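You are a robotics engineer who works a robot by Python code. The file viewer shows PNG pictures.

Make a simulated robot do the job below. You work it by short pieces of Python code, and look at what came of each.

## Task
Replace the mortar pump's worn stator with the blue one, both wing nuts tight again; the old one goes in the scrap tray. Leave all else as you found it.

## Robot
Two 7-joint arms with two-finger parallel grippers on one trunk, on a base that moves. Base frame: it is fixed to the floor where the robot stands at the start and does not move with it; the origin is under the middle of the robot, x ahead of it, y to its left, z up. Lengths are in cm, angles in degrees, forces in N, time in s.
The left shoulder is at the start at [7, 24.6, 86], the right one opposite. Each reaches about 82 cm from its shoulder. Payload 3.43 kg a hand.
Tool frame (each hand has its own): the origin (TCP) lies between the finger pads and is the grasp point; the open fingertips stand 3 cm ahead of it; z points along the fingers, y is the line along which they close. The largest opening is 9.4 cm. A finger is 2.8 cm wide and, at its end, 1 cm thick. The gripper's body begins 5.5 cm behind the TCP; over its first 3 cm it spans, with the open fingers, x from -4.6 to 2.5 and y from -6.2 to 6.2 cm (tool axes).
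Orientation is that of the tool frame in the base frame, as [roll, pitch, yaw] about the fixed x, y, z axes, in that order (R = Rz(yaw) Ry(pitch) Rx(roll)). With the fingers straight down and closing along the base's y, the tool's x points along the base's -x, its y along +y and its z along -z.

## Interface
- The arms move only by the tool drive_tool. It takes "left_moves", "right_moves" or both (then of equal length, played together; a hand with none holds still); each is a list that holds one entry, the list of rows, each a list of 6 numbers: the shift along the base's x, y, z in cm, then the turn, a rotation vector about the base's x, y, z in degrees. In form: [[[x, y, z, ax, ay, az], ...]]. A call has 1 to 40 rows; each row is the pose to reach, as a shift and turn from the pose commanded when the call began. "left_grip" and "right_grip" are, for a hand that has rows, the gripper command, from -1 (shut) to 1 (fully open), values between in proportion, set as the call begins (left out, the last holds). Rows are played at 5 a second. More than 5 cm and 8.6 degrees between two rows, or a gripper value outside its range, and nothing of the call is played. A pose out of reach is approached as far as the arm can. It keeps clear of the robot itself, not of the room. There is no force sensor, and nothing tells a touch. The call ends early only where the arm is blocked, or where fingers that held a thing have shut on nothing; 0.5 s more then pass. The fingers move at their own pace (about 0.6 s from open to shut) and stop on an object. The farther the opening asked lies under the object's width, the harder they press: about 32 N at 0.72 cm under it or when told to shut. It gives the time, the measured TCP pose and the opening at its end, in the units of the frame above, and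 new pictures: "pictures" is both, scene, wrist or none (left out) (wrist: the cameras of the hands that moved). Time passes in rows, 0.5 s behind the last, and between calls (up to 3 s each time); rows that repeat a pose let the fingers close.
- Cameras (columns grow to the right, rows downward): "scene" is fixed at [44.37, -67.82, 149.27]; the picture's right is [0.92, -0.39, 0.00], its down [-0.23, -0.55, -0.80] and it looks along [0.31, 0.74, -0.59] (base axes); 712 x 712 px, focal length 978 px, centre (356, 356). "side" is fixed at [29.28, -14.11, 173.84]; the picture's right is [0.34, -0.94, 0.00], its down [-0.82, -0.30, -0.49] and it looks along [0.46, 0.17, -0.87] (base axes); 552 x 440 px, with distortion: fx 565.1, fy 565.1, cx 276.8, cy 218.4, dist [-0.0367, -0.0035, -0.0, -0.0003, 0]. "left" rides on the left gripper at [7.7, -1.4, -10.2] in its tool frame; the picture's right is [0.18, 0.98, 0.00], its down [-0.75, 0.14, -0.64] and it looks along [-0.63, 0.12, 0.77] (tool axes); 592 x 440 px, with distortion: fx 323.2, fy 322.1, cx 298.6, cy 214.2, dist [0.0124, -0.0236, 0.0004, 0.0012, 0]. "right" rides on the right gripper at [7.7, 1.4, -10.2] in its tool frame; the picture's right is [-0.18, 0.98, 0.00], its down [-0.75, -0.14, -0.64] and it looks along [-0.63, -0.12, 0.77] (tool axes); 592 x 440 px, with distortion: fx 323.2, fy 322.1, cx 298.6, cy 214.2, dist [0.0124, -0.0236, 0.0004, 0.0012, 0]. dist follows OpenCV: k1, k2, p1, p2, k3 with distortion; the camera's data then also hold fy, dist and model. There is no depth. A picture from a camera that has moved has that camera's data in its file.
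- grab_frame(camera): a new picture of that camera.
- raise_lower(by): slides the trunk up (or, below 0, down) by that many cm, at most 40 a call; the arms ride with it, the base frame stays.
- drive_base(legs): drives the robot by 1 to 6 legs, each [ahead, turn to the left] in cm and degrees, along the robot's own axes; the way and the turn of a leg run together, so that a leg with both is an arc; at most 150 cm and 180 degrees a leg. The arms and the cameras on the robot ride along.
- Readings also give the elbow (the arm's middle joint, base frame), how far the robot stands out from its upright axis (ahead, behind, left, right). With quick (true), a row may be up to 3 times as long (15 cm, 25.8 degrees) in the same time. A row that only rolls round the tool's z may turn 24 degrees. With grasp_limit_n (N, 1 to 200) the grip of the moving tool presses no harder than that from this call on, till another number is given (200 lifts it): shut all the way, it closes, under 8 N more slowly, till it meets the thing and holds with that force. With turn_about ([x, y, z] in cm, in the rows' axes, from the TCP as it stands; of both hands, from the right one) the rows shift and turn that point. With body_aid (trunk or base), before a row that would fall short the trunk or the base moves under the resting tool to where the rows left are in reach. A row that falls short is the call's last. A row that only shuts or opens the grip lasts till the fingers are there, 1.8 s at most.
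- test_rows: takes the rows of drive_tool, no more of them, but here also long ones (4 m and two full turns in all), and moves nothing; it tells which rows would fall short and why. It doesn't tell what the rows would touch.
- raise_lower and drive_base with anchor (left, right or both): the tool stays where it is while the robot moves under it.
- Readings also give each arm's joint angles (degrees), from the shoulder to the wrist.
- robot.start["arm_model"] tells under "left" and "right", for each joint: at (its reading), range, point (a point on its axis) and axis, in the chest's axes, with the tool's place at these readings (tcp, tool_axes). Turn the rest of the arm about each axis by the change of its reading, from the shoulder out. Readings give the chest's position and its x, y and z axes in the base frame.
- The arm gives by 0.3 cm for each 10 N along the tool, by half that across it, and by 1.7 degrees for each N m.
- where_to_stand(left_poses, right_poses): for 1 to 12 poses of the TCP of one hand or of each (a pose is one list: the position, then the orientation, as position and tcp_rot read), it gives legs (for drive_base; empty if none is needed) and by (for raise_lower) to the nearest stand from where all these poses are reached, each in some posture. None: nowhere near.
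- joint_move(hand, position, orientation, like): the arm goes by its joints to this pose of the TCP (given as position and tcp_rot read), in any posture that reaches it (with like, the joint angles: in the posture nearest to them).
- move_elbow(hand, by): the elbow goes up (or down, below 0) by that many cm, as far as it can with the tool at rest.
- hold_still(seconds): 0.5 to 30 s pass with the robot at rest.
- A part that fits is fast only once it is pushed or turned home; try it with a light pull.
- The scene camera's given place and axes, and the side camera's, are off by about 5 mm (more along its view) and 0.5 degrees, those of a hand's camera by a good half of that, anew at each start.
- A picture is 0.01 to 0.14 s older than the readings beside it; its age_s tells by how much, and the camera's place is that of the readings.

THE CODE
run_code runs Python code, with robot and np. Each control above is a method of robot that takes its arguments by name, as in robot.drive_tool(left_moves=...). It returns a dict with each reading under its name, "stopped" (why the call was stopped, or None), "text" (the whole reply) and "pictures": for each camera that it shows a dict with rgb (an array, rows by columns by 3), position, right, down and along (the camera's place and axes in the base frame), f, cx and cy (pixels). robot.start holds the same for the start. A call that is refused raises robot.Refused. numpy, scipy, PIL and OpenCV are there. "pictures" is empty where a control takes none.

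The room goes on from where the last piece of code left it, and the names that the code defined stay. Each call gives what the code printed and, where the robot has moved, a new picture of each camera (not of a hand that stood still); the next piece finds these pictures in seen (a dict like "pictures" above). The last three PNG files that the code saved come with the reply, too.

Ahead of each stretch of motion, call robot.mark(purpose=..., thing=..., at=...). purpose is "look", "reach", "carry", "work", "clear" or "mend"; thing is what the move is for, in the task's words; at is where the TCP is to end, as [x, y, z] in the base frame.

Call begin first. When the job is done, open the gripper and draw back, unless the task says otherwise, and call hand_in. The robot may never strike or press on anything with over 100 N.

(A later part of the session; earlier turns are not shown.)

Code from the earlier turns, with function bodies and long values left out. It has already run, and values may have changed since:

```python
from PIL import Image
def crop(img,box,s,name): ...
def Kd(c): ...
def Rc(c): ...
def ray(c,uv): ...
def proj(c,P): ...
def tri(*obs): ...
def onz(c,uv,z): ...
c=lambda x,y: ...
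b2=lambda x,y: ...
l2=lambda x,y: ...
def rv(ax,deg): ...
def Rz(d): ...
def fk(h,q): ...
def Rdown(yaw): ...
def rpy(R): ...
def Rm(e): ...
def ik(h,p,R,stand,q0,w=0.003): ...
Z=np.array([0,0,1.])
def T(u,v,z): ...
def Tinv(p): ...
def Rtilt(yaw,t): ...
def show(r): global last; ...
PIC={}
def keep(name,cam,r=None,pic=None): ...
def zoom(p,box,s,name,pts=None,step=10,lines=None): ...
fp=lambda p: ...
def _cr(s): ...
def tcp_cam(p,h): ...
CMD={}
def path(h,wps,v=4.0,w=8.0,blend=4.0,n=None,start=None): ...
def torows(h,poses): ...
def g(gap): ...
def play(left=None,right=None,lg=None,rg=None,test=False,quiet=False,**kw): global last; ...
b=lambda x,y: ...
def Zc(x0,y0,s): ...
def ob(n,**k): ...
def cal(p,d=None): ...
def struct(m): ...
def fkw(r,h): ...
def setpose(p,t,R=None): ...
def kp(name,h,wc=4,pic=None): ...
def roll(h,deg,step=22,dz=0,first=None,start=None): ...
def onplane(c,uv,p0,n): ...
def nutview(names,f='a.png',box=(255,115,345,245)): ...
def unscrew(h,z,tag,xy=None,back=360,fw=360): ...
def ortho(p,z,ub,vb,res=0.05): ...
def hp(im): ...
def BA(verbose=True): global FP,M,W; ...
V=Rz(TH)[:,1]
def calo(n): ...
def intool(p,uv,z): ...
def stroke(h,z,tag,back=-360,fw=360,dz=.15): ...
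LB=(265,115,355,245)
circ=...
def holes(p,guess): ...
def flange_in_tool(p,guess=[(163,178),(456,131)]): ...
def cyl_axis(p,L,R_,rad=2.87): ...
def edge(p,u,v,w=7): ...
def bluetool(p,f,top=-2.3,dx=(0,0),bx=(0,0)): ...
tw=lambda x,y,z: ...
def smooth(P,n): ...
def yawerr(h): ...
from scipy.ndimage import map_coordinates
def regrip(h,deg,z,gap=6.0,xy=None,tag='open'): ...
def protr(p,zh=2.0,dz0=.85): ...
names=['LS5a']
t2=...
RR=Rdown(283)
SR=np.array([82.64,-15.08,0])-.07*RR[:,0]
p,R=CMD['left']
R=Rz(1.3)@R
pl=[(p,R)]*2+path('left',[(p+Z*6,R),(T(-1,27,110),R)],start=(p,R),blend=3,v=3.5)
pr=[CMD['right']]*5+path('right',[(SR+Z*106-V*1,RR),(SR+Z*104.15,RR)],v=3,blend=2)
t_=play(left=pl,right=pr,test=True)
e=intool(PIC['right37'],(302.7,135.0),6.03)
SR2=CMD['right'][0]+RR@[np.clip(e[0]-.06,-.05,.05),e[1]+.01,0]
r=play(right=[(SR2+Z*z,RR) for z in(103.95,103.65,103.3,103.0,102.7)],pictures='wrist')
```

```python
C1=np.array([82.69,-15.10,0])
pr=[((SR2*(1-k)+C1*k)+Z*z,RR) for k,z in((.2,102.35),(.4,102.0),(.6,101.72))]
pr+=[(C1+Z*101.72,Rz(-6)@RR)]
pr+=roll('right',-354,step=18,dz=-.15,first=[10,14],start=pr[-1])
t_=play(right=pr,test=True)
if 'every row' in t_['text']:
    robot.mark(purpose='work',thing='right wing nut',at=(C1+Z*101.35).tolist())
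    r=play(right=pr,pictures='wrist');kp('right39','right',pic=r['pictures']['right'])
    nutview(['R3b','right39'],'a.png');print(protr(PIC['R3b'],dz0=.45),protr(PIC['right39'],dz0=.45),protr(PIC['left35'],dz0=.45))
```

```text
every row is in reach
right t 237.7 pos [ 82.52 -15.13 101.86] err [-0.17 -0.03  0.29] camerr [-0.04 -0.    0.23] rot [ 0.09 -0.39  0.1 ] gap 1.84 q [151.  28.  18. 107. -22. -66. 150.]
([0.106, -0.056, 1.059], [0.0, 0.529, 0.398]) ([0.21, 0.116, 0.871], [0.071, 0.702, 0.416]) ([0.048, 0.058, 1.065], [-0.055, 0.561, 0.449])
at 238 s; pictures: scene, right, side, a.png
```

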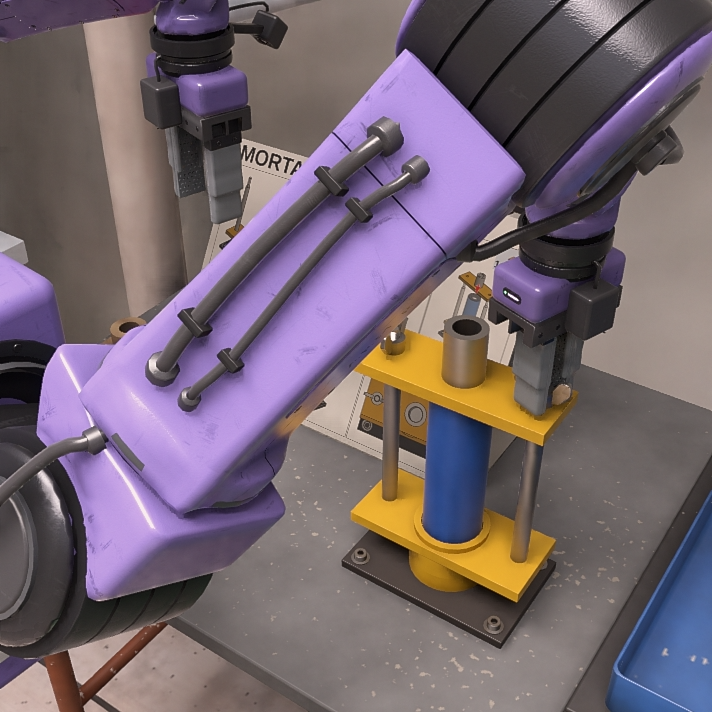

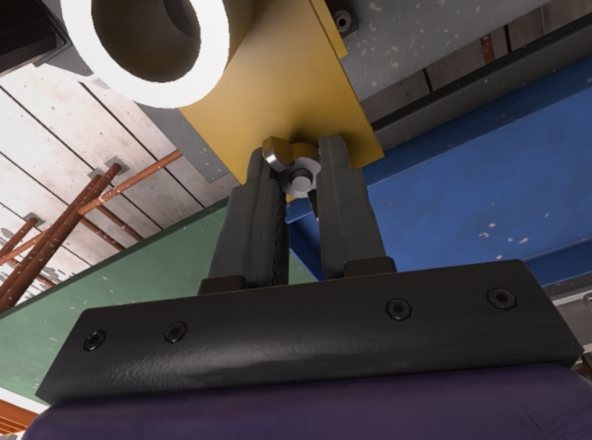

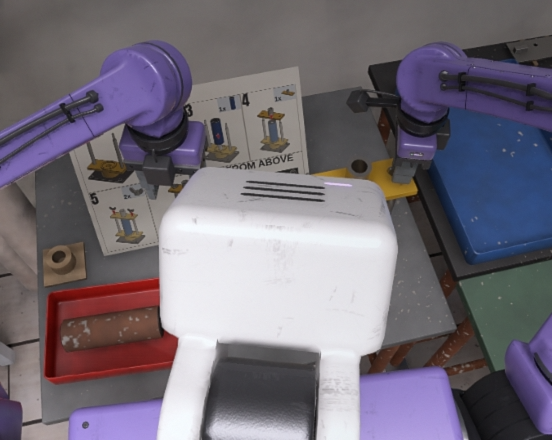

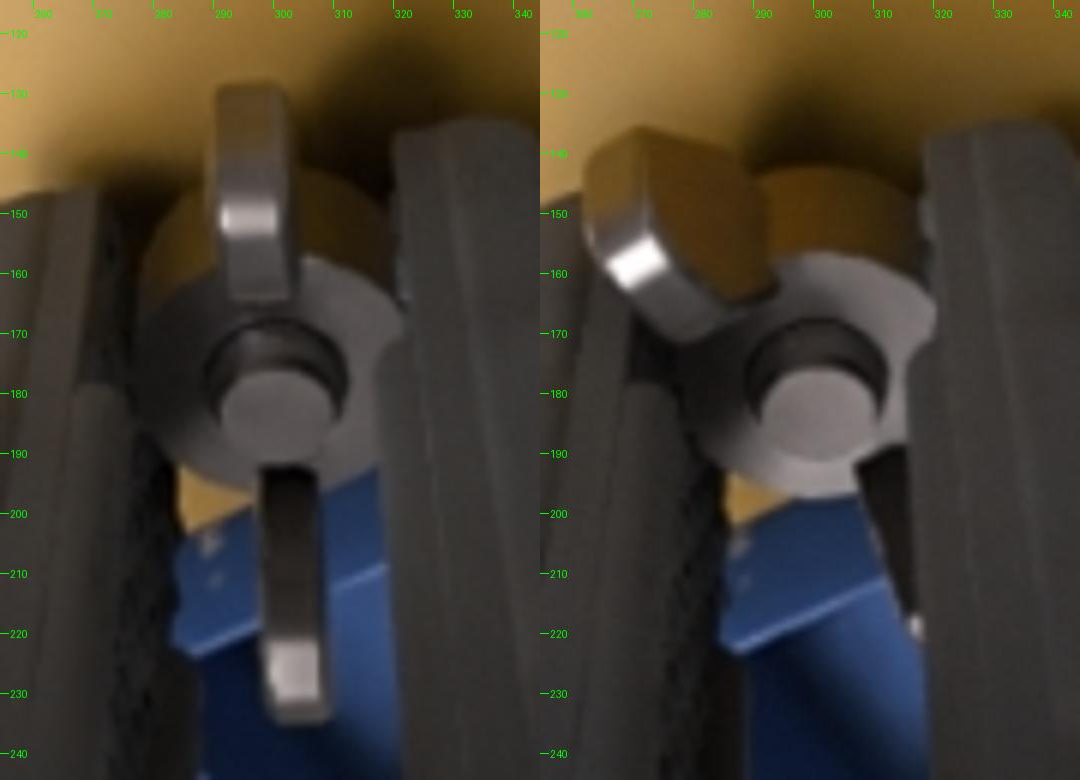

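```python
stroke('right',101.76,'RS2',back=360,fw=-360,dz=-.2)
stroke('right',101.61,'RS3',back=360,fw=-360,dz=-.2)
stroke('right',101.46,'RS4',back=360,fw=-240,dz=-.12)
nutview(['RS3b','RS4b','right4'],'a.png');print(protr(PIC['open'],dz0=.75))
```

```text
right t 242.1 pos [ 82.64 -15.15 101.81] err [-0.05 -0.05  0.05] camerr [-0.05  0.06 -0.06] rot [-0.07  0.29  0.3 ] gap 5.99 q [ 102.   59.   83.  107.  -46. -112. -172.]
right t 242.9 pos [ 82.72 -15.11 101.87] err [ 0.03 -0.01  0.11] camerr [-0.21  0.    0.01] rot [-0.11  0.49  0.1 ] gap 1.84 q [ 102.   59.   83.  107.  -46. -112. -173.]
right t 247.0 pos [ 82.74 -15.02 101.7 ] err [0.05 0.08 0.14] camerr [-0.11  0.06  0.06] rot [-0.1  -0.02 -0.3 ] gap 1.83 q [150.  29.  19. 107. -24. -67. 152.]
right t 252.0 pos [ 82.68 -15.16 101.8 ] err [-0.01 -0.06  0.19] camerr [-0.03  0.01  0.02] rot [ 0.24 -0.15  0.4 ] gap 6.04 q [ 102.   59.   83.  107.  -47. -112. -173.]
right t 252.7 pos [ 82.57 -15.17 101.75] err [-0.12 -0.07  0.14] camerr [-0.14  0.   -0.04] rot [ 0.22 -0.05 -0.  ] gap 1.87 q [ 103.   59.   83.  107.  -46. -112. -173.]
right t 256.8 pos [ 82.57 -15.1  101.64] err [-0.12  0.    0.23] camerr [-0.09  0.09  0.04] rot [ 0.02 -0.1  -0.  ] gap 1.84 q [150.  30.  20. 107. -25. -68. 152.]
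right t 261.6 pos [ 82.78 -15.21 101.64] err [ 0.09 -0.11  0.18] camerr [ 0.24  0.1  -0.01] rot [-0.17 -0.14  0.2 ] gap 6.02 q [ 102.   59.   84.  107.  -46. -113. -172.]
right t 262.3 pos [ 82.53 -14.96 101.49] err [-0.16  0.14  0.03] camerr [-0.12  0.07  0.08] rot [-0.22  0.05  0.2 ] gap 1.87 q [ 102.   59.   84.  107.  -46. -113. -172.]
right t 265.2 pos [ 82.6  -14.95 101.46] err [-0.09  0.15  0.12] camerr [-0.13  0.19 -0.02] rot [0.  0.  0.1] gap 1.87 q [134.  50.  44. 107. -41. -88.  52.]
([0.066, -0.146, 1.049], [-0.182, 0.821, 0.443])
at 265 s; pictures: scene, right, side, a.png
```

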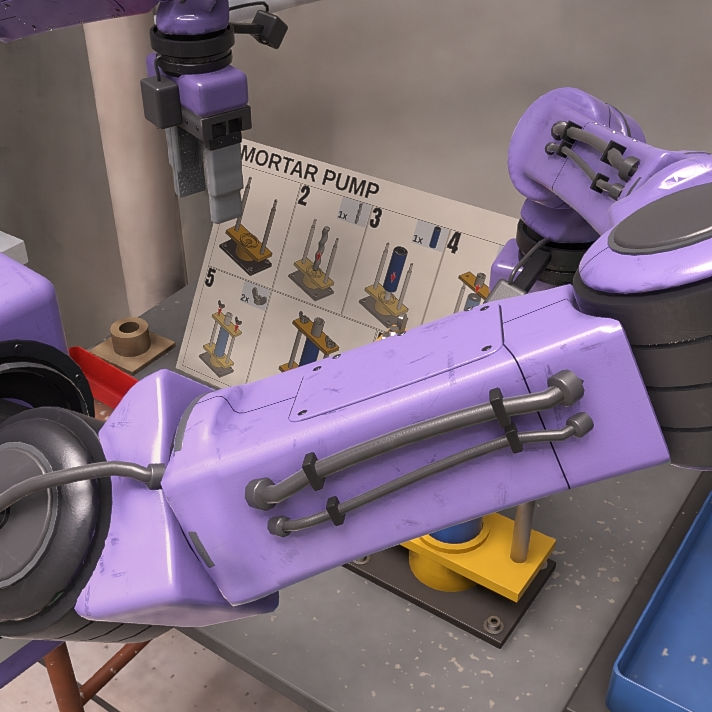

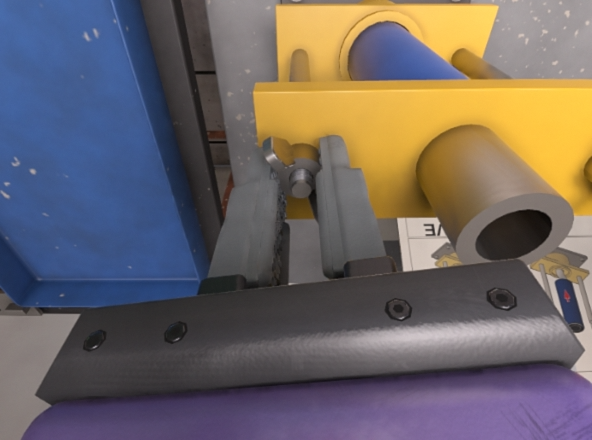

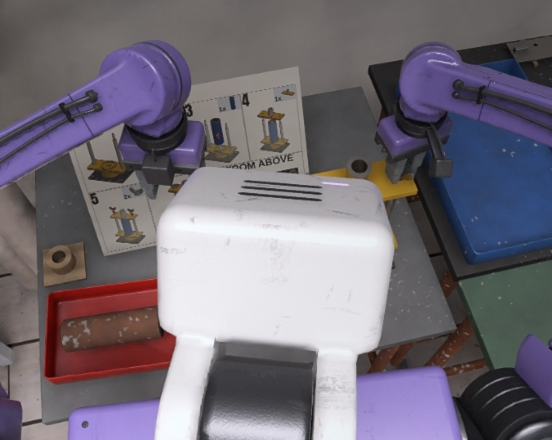

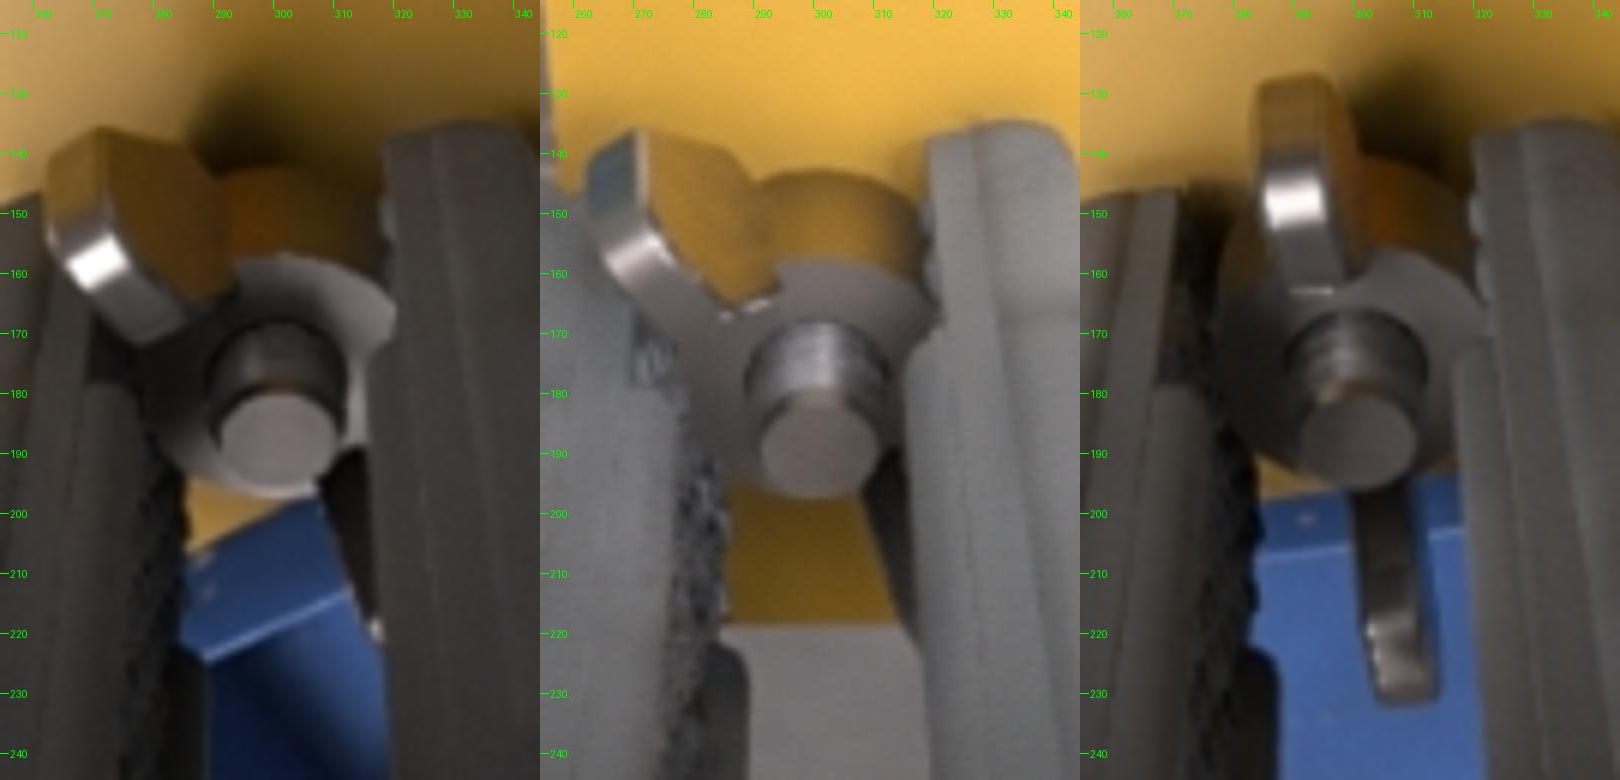

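```python
r=play(right=roll('right',-120,dz=-.03,step=16),pictures='wrist');kp('RS4c','right',pic=r['pictures']['right'])
nutview(['RS4b','RS4c','right4'],'a.png')
```

```text
right t 267.6 pos [ 82.53 -15.11 101.33] err [-0.16 -0.01  0.02] camerr [0.01 0.07 0.04] rot [-0.02  0.1   1.7 ] gap 1.9 q [149.  30.  20. 107. -25. -68. 151.]
at 268 s; pictures: scene, right, side, a.png
```

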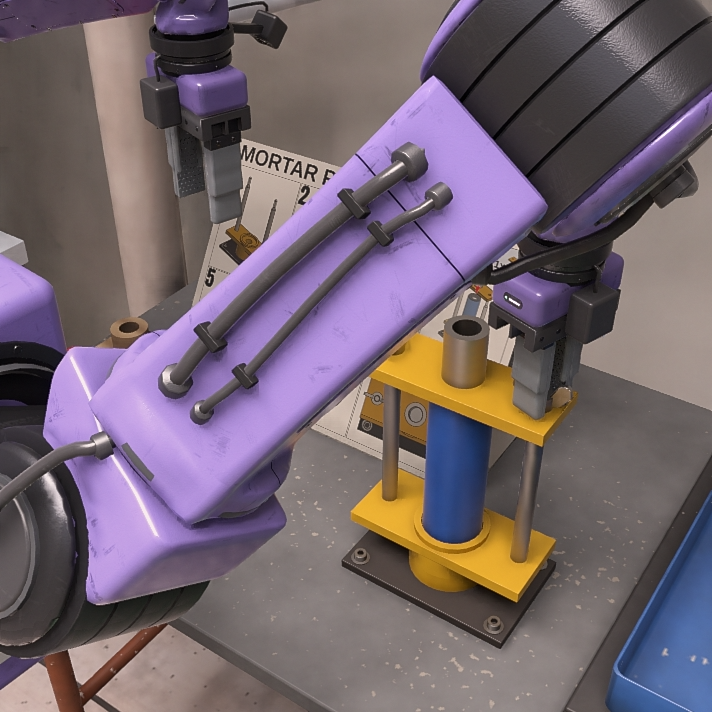

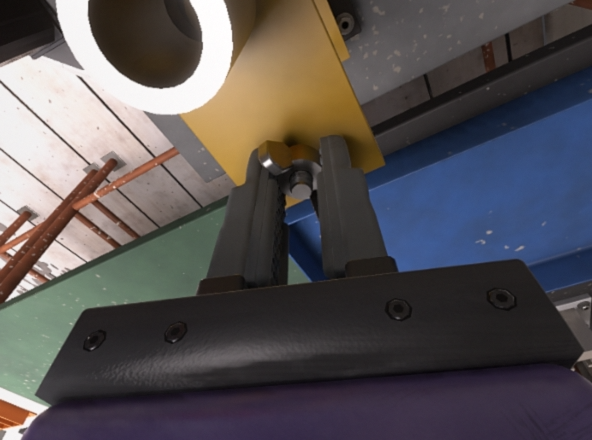

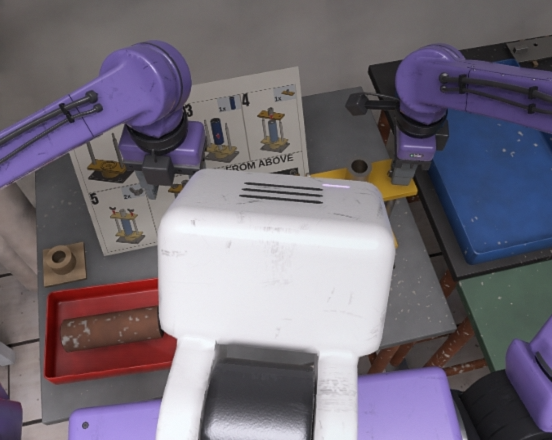

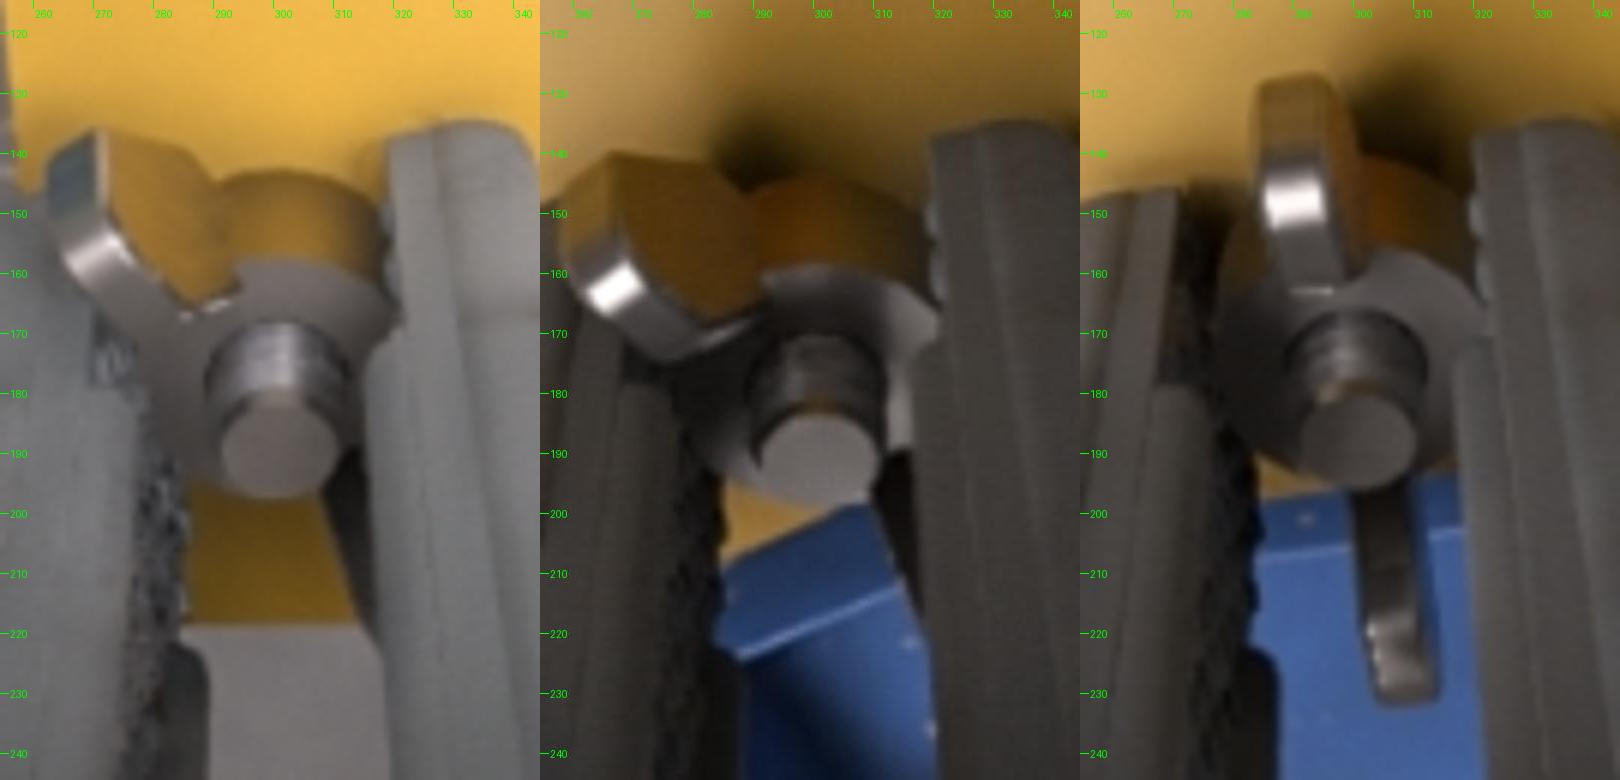

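```python
def avg(cam,n=6):
    fs=[robot.grab_frame(camera=cam)['pictures'][cam] for _ in range(n)];p=dict(fs[-1]);p['rgb']=np.mean([f['rgb'] for f in fs],0).round().astype(np.uint8);return p
kp('right40','right',pic=avg('right'));keep('scene40','scene',pic=avg('scene'))
for n in('right4','right3','right40','RS4b','right5','open'): print(n,protr(PIC[n]))
def prof(p,u,v0,v1): 
    x=p['rgb'][v0:v1,u-1:u+2].astype(float).mean(1);return x.mean(1).round().astype(int).tolist()
def lineoff(p,A_,B_):
    s=cal(p);P=proj(s,np.linspace(A_,B_,40));im=p['rgb'].astype(float);o=np.arange(-4,4.01,.1)
    pr_=np.stack([np.mean([map_coordinates(im[...,k],[y+o,x+0*o],order=3) for x,y in P[::4]],0) for k in range(3)],1)
    gq=np.linalg.norm(np.gradient(pr_,axis=0),axis=1);w=np.clip(gq-.5*gq.max(),0,None);return round(float((w*o).sum()/w.sum()),2)
for nm,A_,B_ in(('front top v-8',T(-3.39,-9,98.08),T(-3.39,-7,98.08)),('front top v0',T(-3.39,-1,98.08),T(-3.39,1,98.08)),('front top v5',T(-3.39,4,98.08),T(-3.39,6,98.08)),('front bot v-8',T(-3.39,-9,96.88),T(-3.39,-8.2,96.88)),('front bot v5',T(-3.39,3,96.88),T(-3.39,4,96.88))):
    print(nm,[lineoff(PIC[n],A_,B_) for n in('scene0','scene33','scene36','scene40')])
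nutview(['scene0','scene40'],'a.png',(440,305,590,455))
ims=[]
for n in('right4','right40'):
    zoom(PIC[n],(275,150,325,205),14,'/tmp/t.jpg');ims.append(np.array(Image.open('/tmp/t.jpg')))
Image.fromarray(np.hstack(ims)).save('b.png')
```

```text
right4 ([0.231, -0.246, 1.182], [-0.337, 0.876, 0.315])
right3 ([0.213, -0.07, 1.037], [-0.067, 0.912, 0.397])
right40 ([-0.033, -0.026, 1.063], [0.001, 0.904, 0.41])
RS4b ([0.066, -0.038, 1.065], [0.007, 0.919, 0.402])
right5 ([0.157, -0.018, 1.018], [0.007, 0.872, 0.405])
open ([0.066, -0.146, 1.049], [-0.183, 0.821, 0.443])
front top v-8 [0.22, -0.26, -1.13, -0.28]
front top v0 [0.36, 0.18, 0.12, 0.34]
front top v5 [0.36, 0.36, 0.68, 0.67]
front bot v-8 [-0.51, -1.13, -1.86, -1.12]
front bot v5 [-0.55, -0.54, -0.35, -0.3]
at 268 s; pictures: a.png, b.png
```

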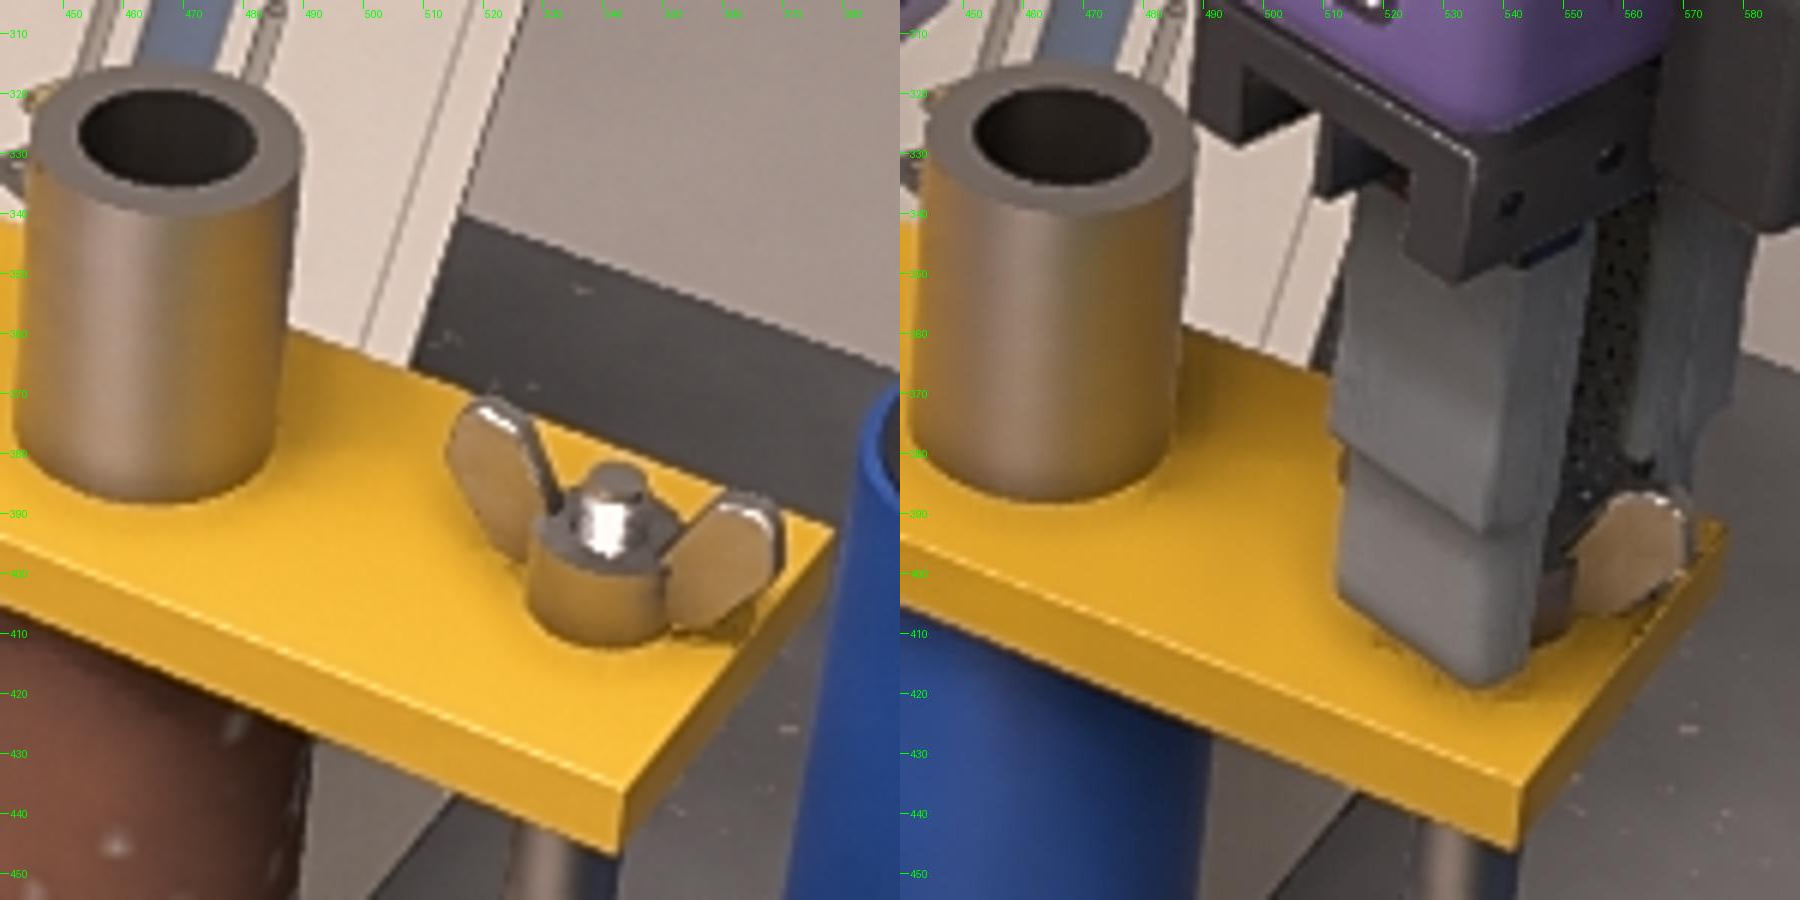

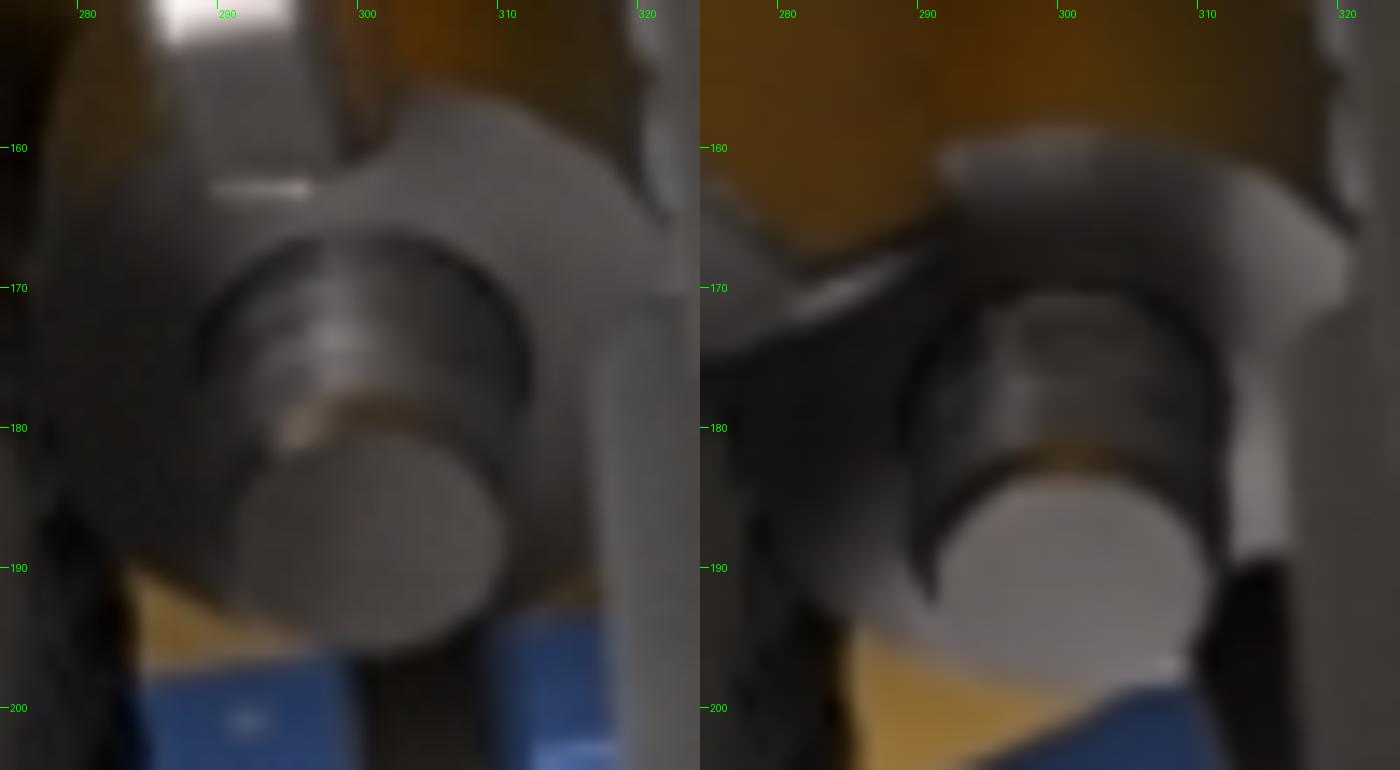

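```python
names=['right40'];t3=0
for i in range(3):
    ps=[(CMD['right'][0],Rz(-6)@CMD['right'][1])]
    if 'every row' not in play(right=ps,test=True)['text']: break
    r=play(right=ps,pictures='wrist');t3+=6;names.append('RU%d'%t3);kp(names[-1],'right',pic=r['pictures']['right'])
    if abs(yawerr('right'))>2.5 or last['right_finger_gap']>2.05: break
print(t3);nutview([names[0]]+names[1:][-2:],'a.png',(245,115,335,245))
```

```text
every row is in reach
right t 268.2 pos [ 82.53 -15.11 101.33] err [-0.16 -0.01  0.02] camerr [-0.17  0.07 -0.03] rot [-0.14  0.28  1.7 ] gap 1.91 q [150.  30.  19. 107. -24. -68. 156.]
every row is in reach
right t 268.7 pos [ 82.53 -15.11 101.33] err [-0.16 -0.01  0.02] camerr [-0.14  0.08  0.01] rot [-0.01  0.2   2.1 ] gap 1.94 q [151.  26.  16. 107. -20. -65. 157.]
every row is in reach
right t 269.3 pos [ 82.52 -15.11 101.32] err [-0.17 -0.01  0.01] camerr [-0.03  0.01  0.02] rot [ 0.1  -0.01  2.2 ] gap 1.96 q [152.  23.  13. 107. -16. -62. 159.]
18
at 269 s; pictures: scene, right, side, a.png
```

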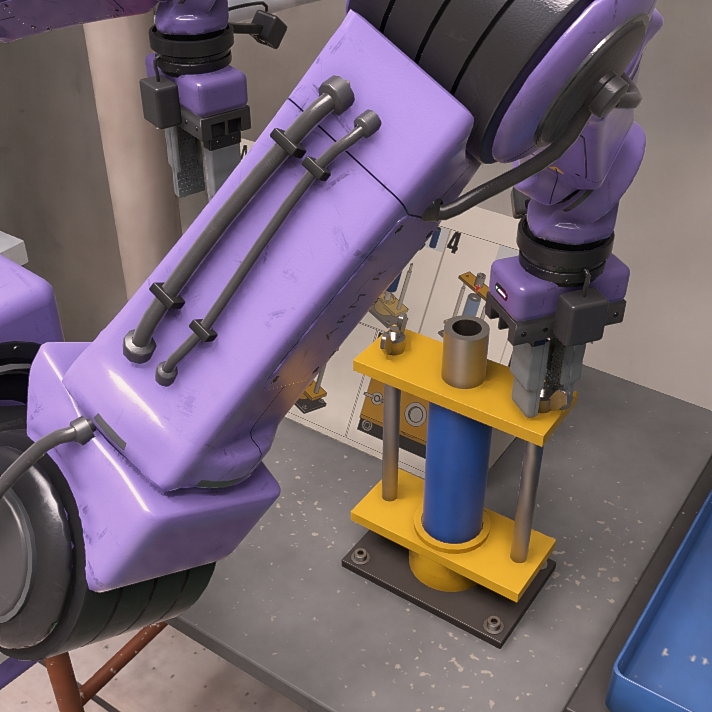

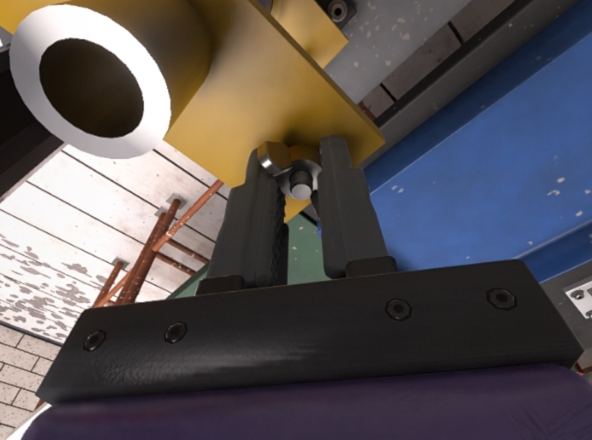

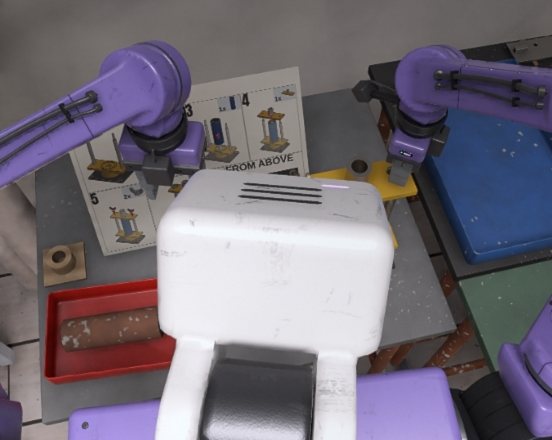

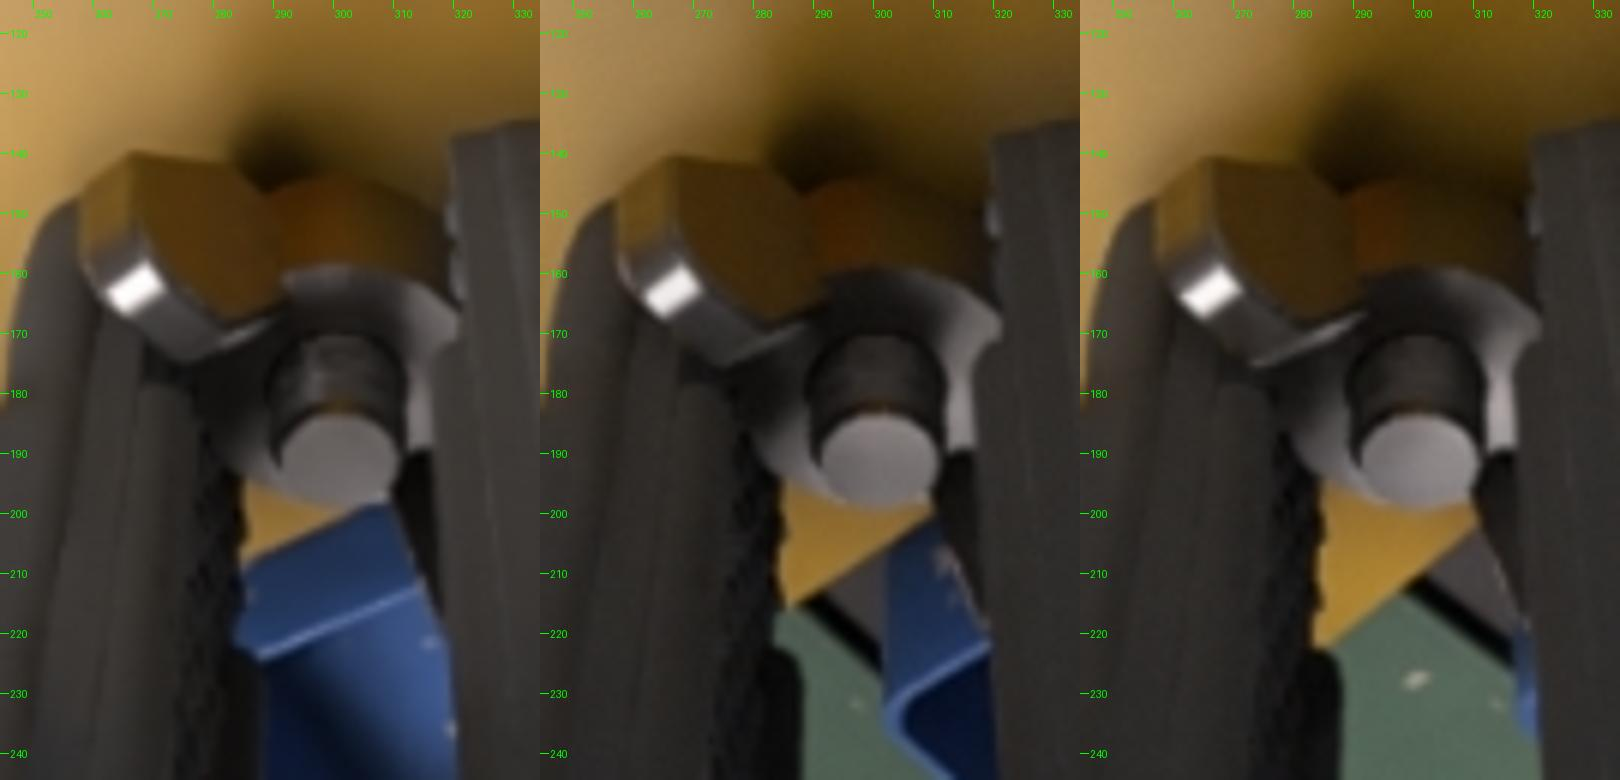

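```python
p,R=CMD['right'];R=Rz(2.2)@R
END=T(-4,-26,110)
pr=[(p,R)]*2+path('right',[(p+Z*6,R),(END,Rz(15)@R)],start=(p,R),blend=3,v=3.5)
t_=play(right=pr,test=True)
if 'every row' in t_['text']:
    robot.mark(purpose='clear',thing='right wing nut',at=END.tolist())
    r=play(right=pr,rg=6.0,pictures='wrist')
    keep('scene41','scene',pic=avg('scene'));keep('side41','side',pic=avg('side',2))
    nutview(['scene0','scene41'],'a.png',(440,305,590,455));nutview(['scene0','scene41'],'b.png',(345,280,490,400))
    Image.fromarray(np.hstack([PIC['side0']['rgb'],PIC['side41']['rgb']])).resize((1656,660),Image.BICUBIC).save('c.png')
```

```text
every row is in reach
right t 272.1 pos [ 89.56 -32.87 109.95] err [ 0.12  0.12 -0.05] camerr [0.13 0.22 0.11] rot [ 0.2   0.04 -0.1 ] gap 5.96 q [168.  40.  -3.  95. -15. -86. 131.]
at 272 s; pictures: scene, right, side, a.png, b.png, c.png
```

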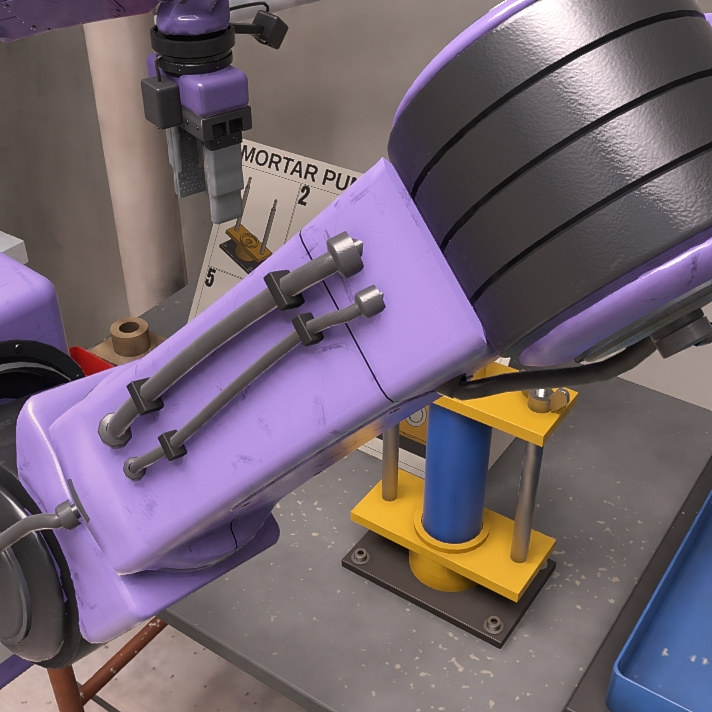

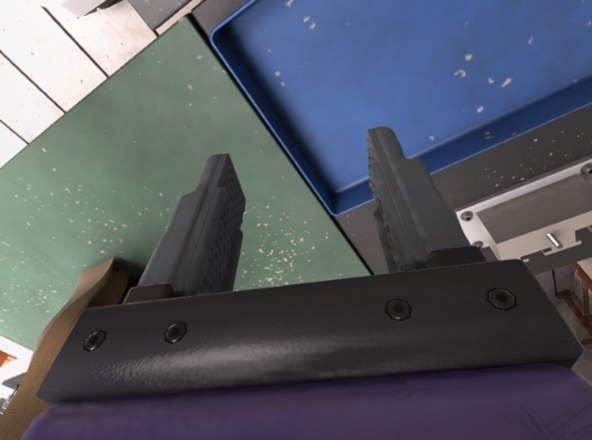

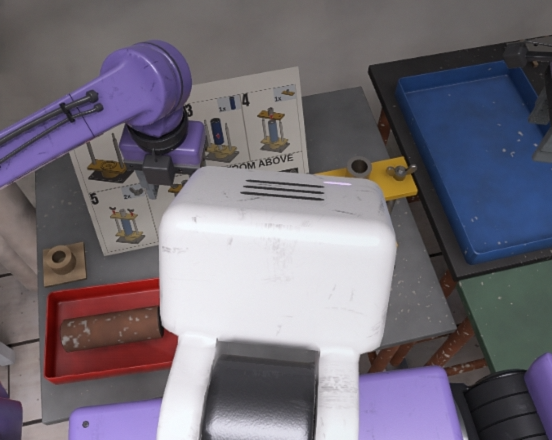

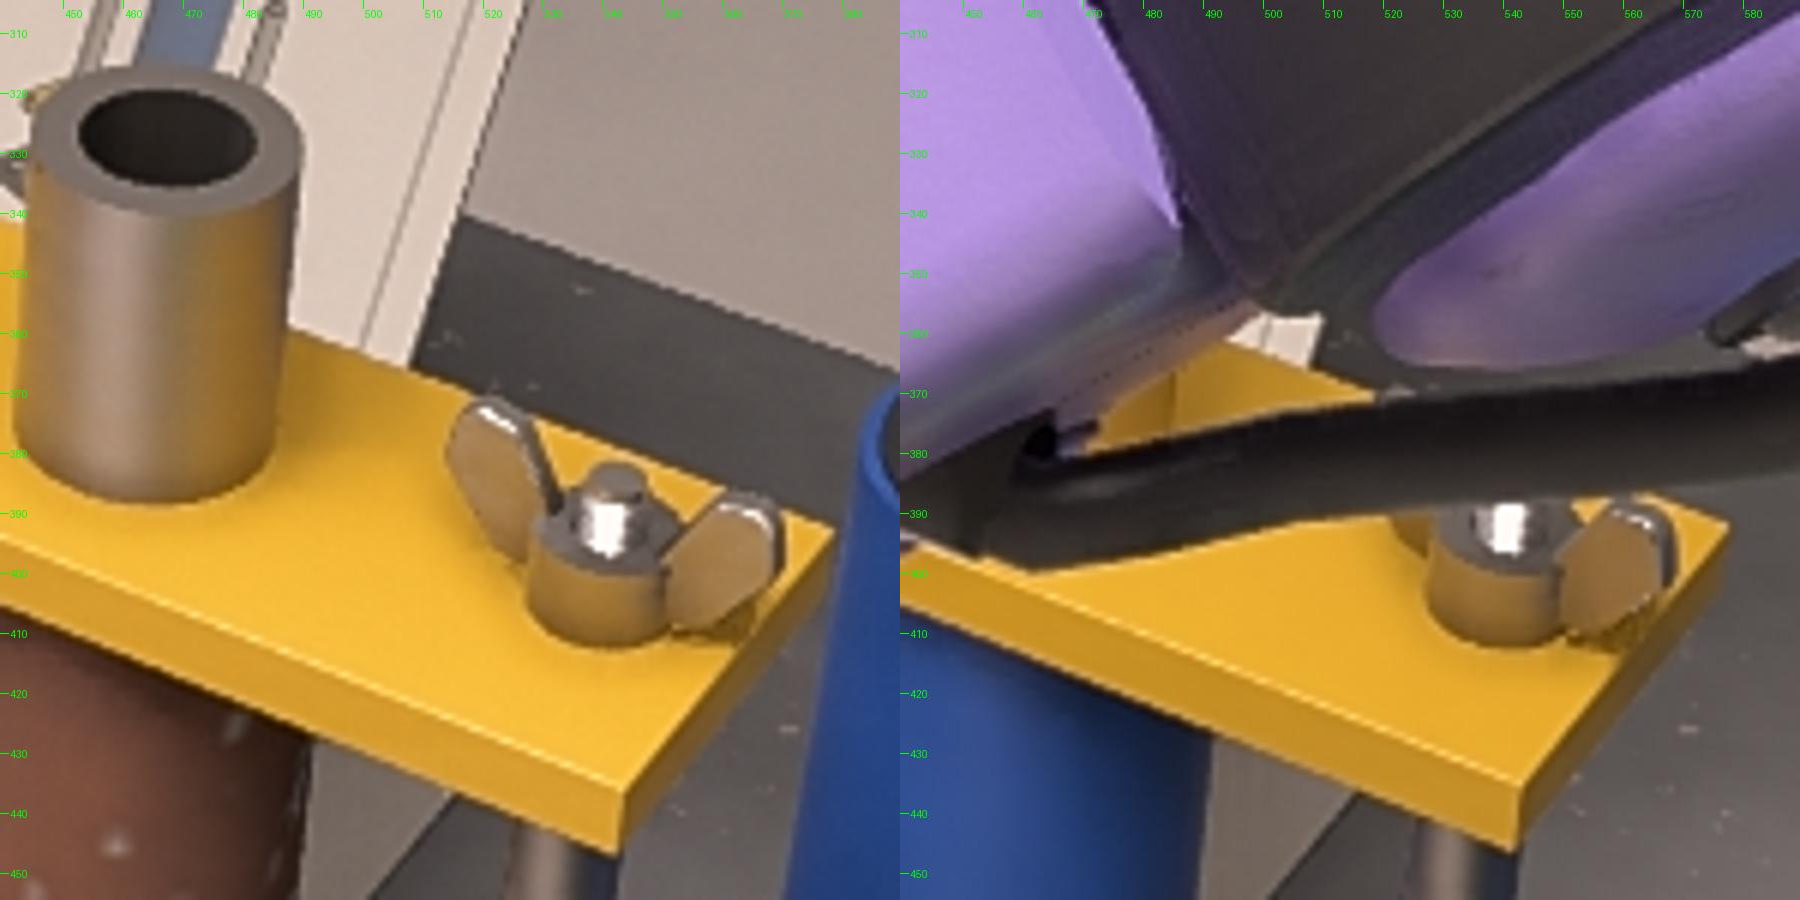

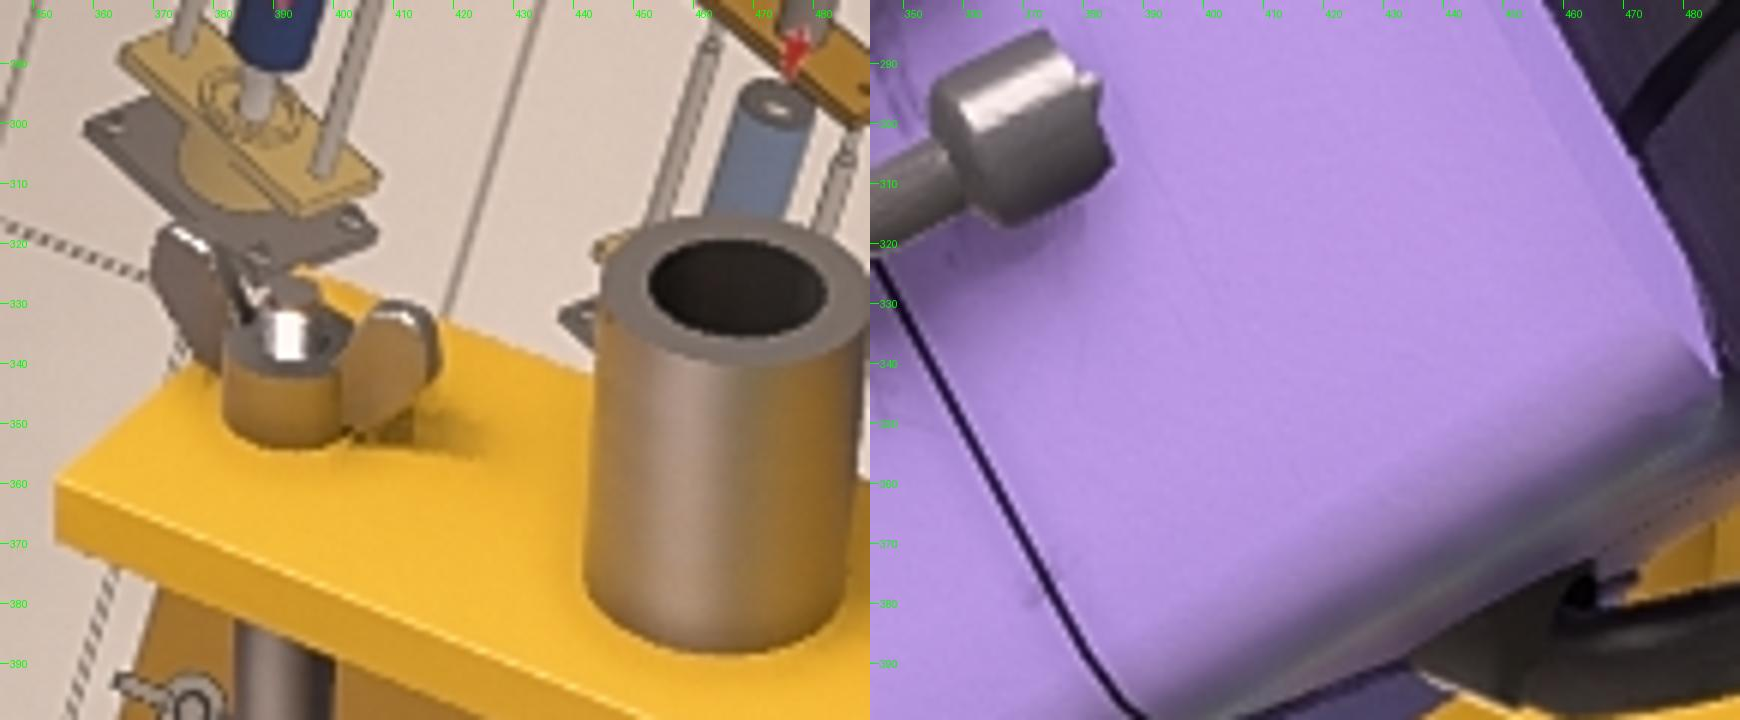

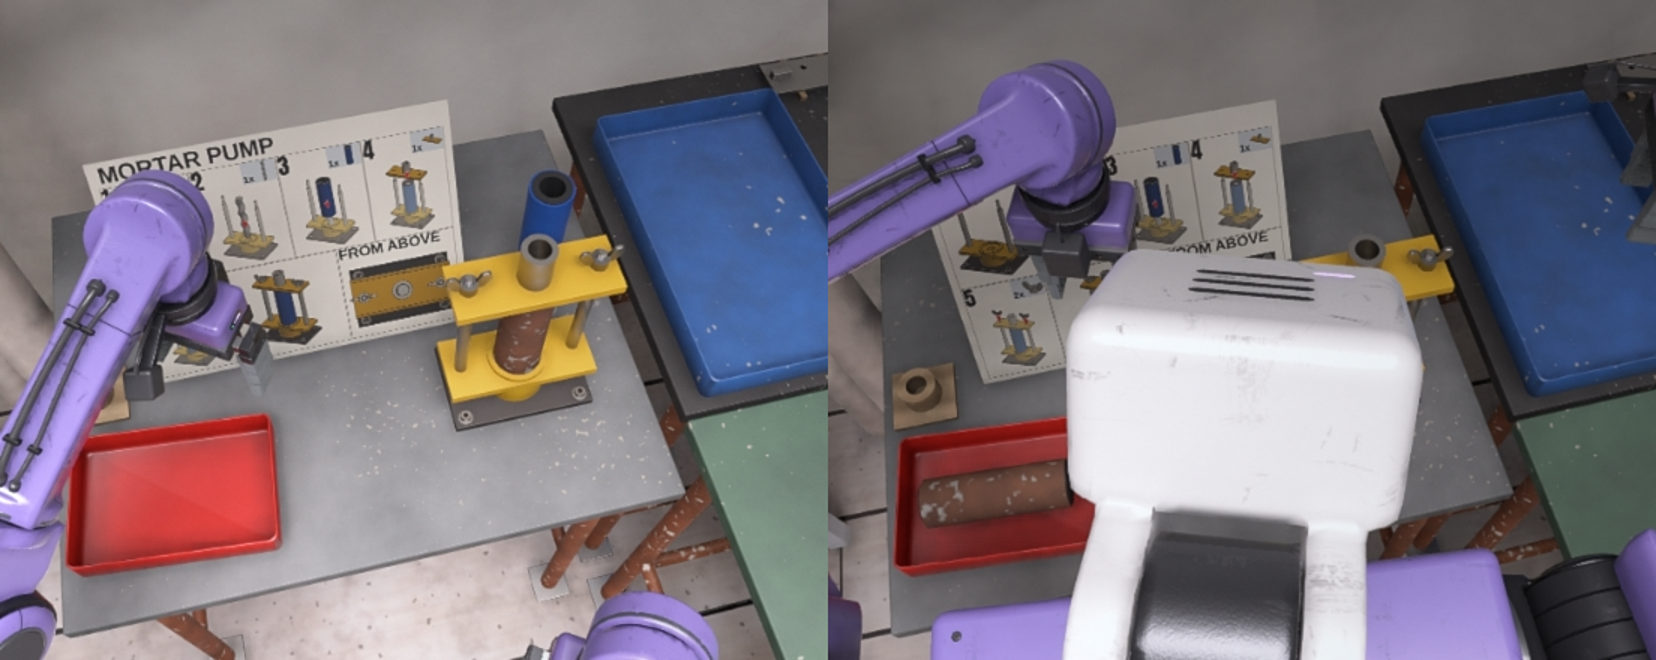

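Request:
hand_in()

```text
Handed in.
```

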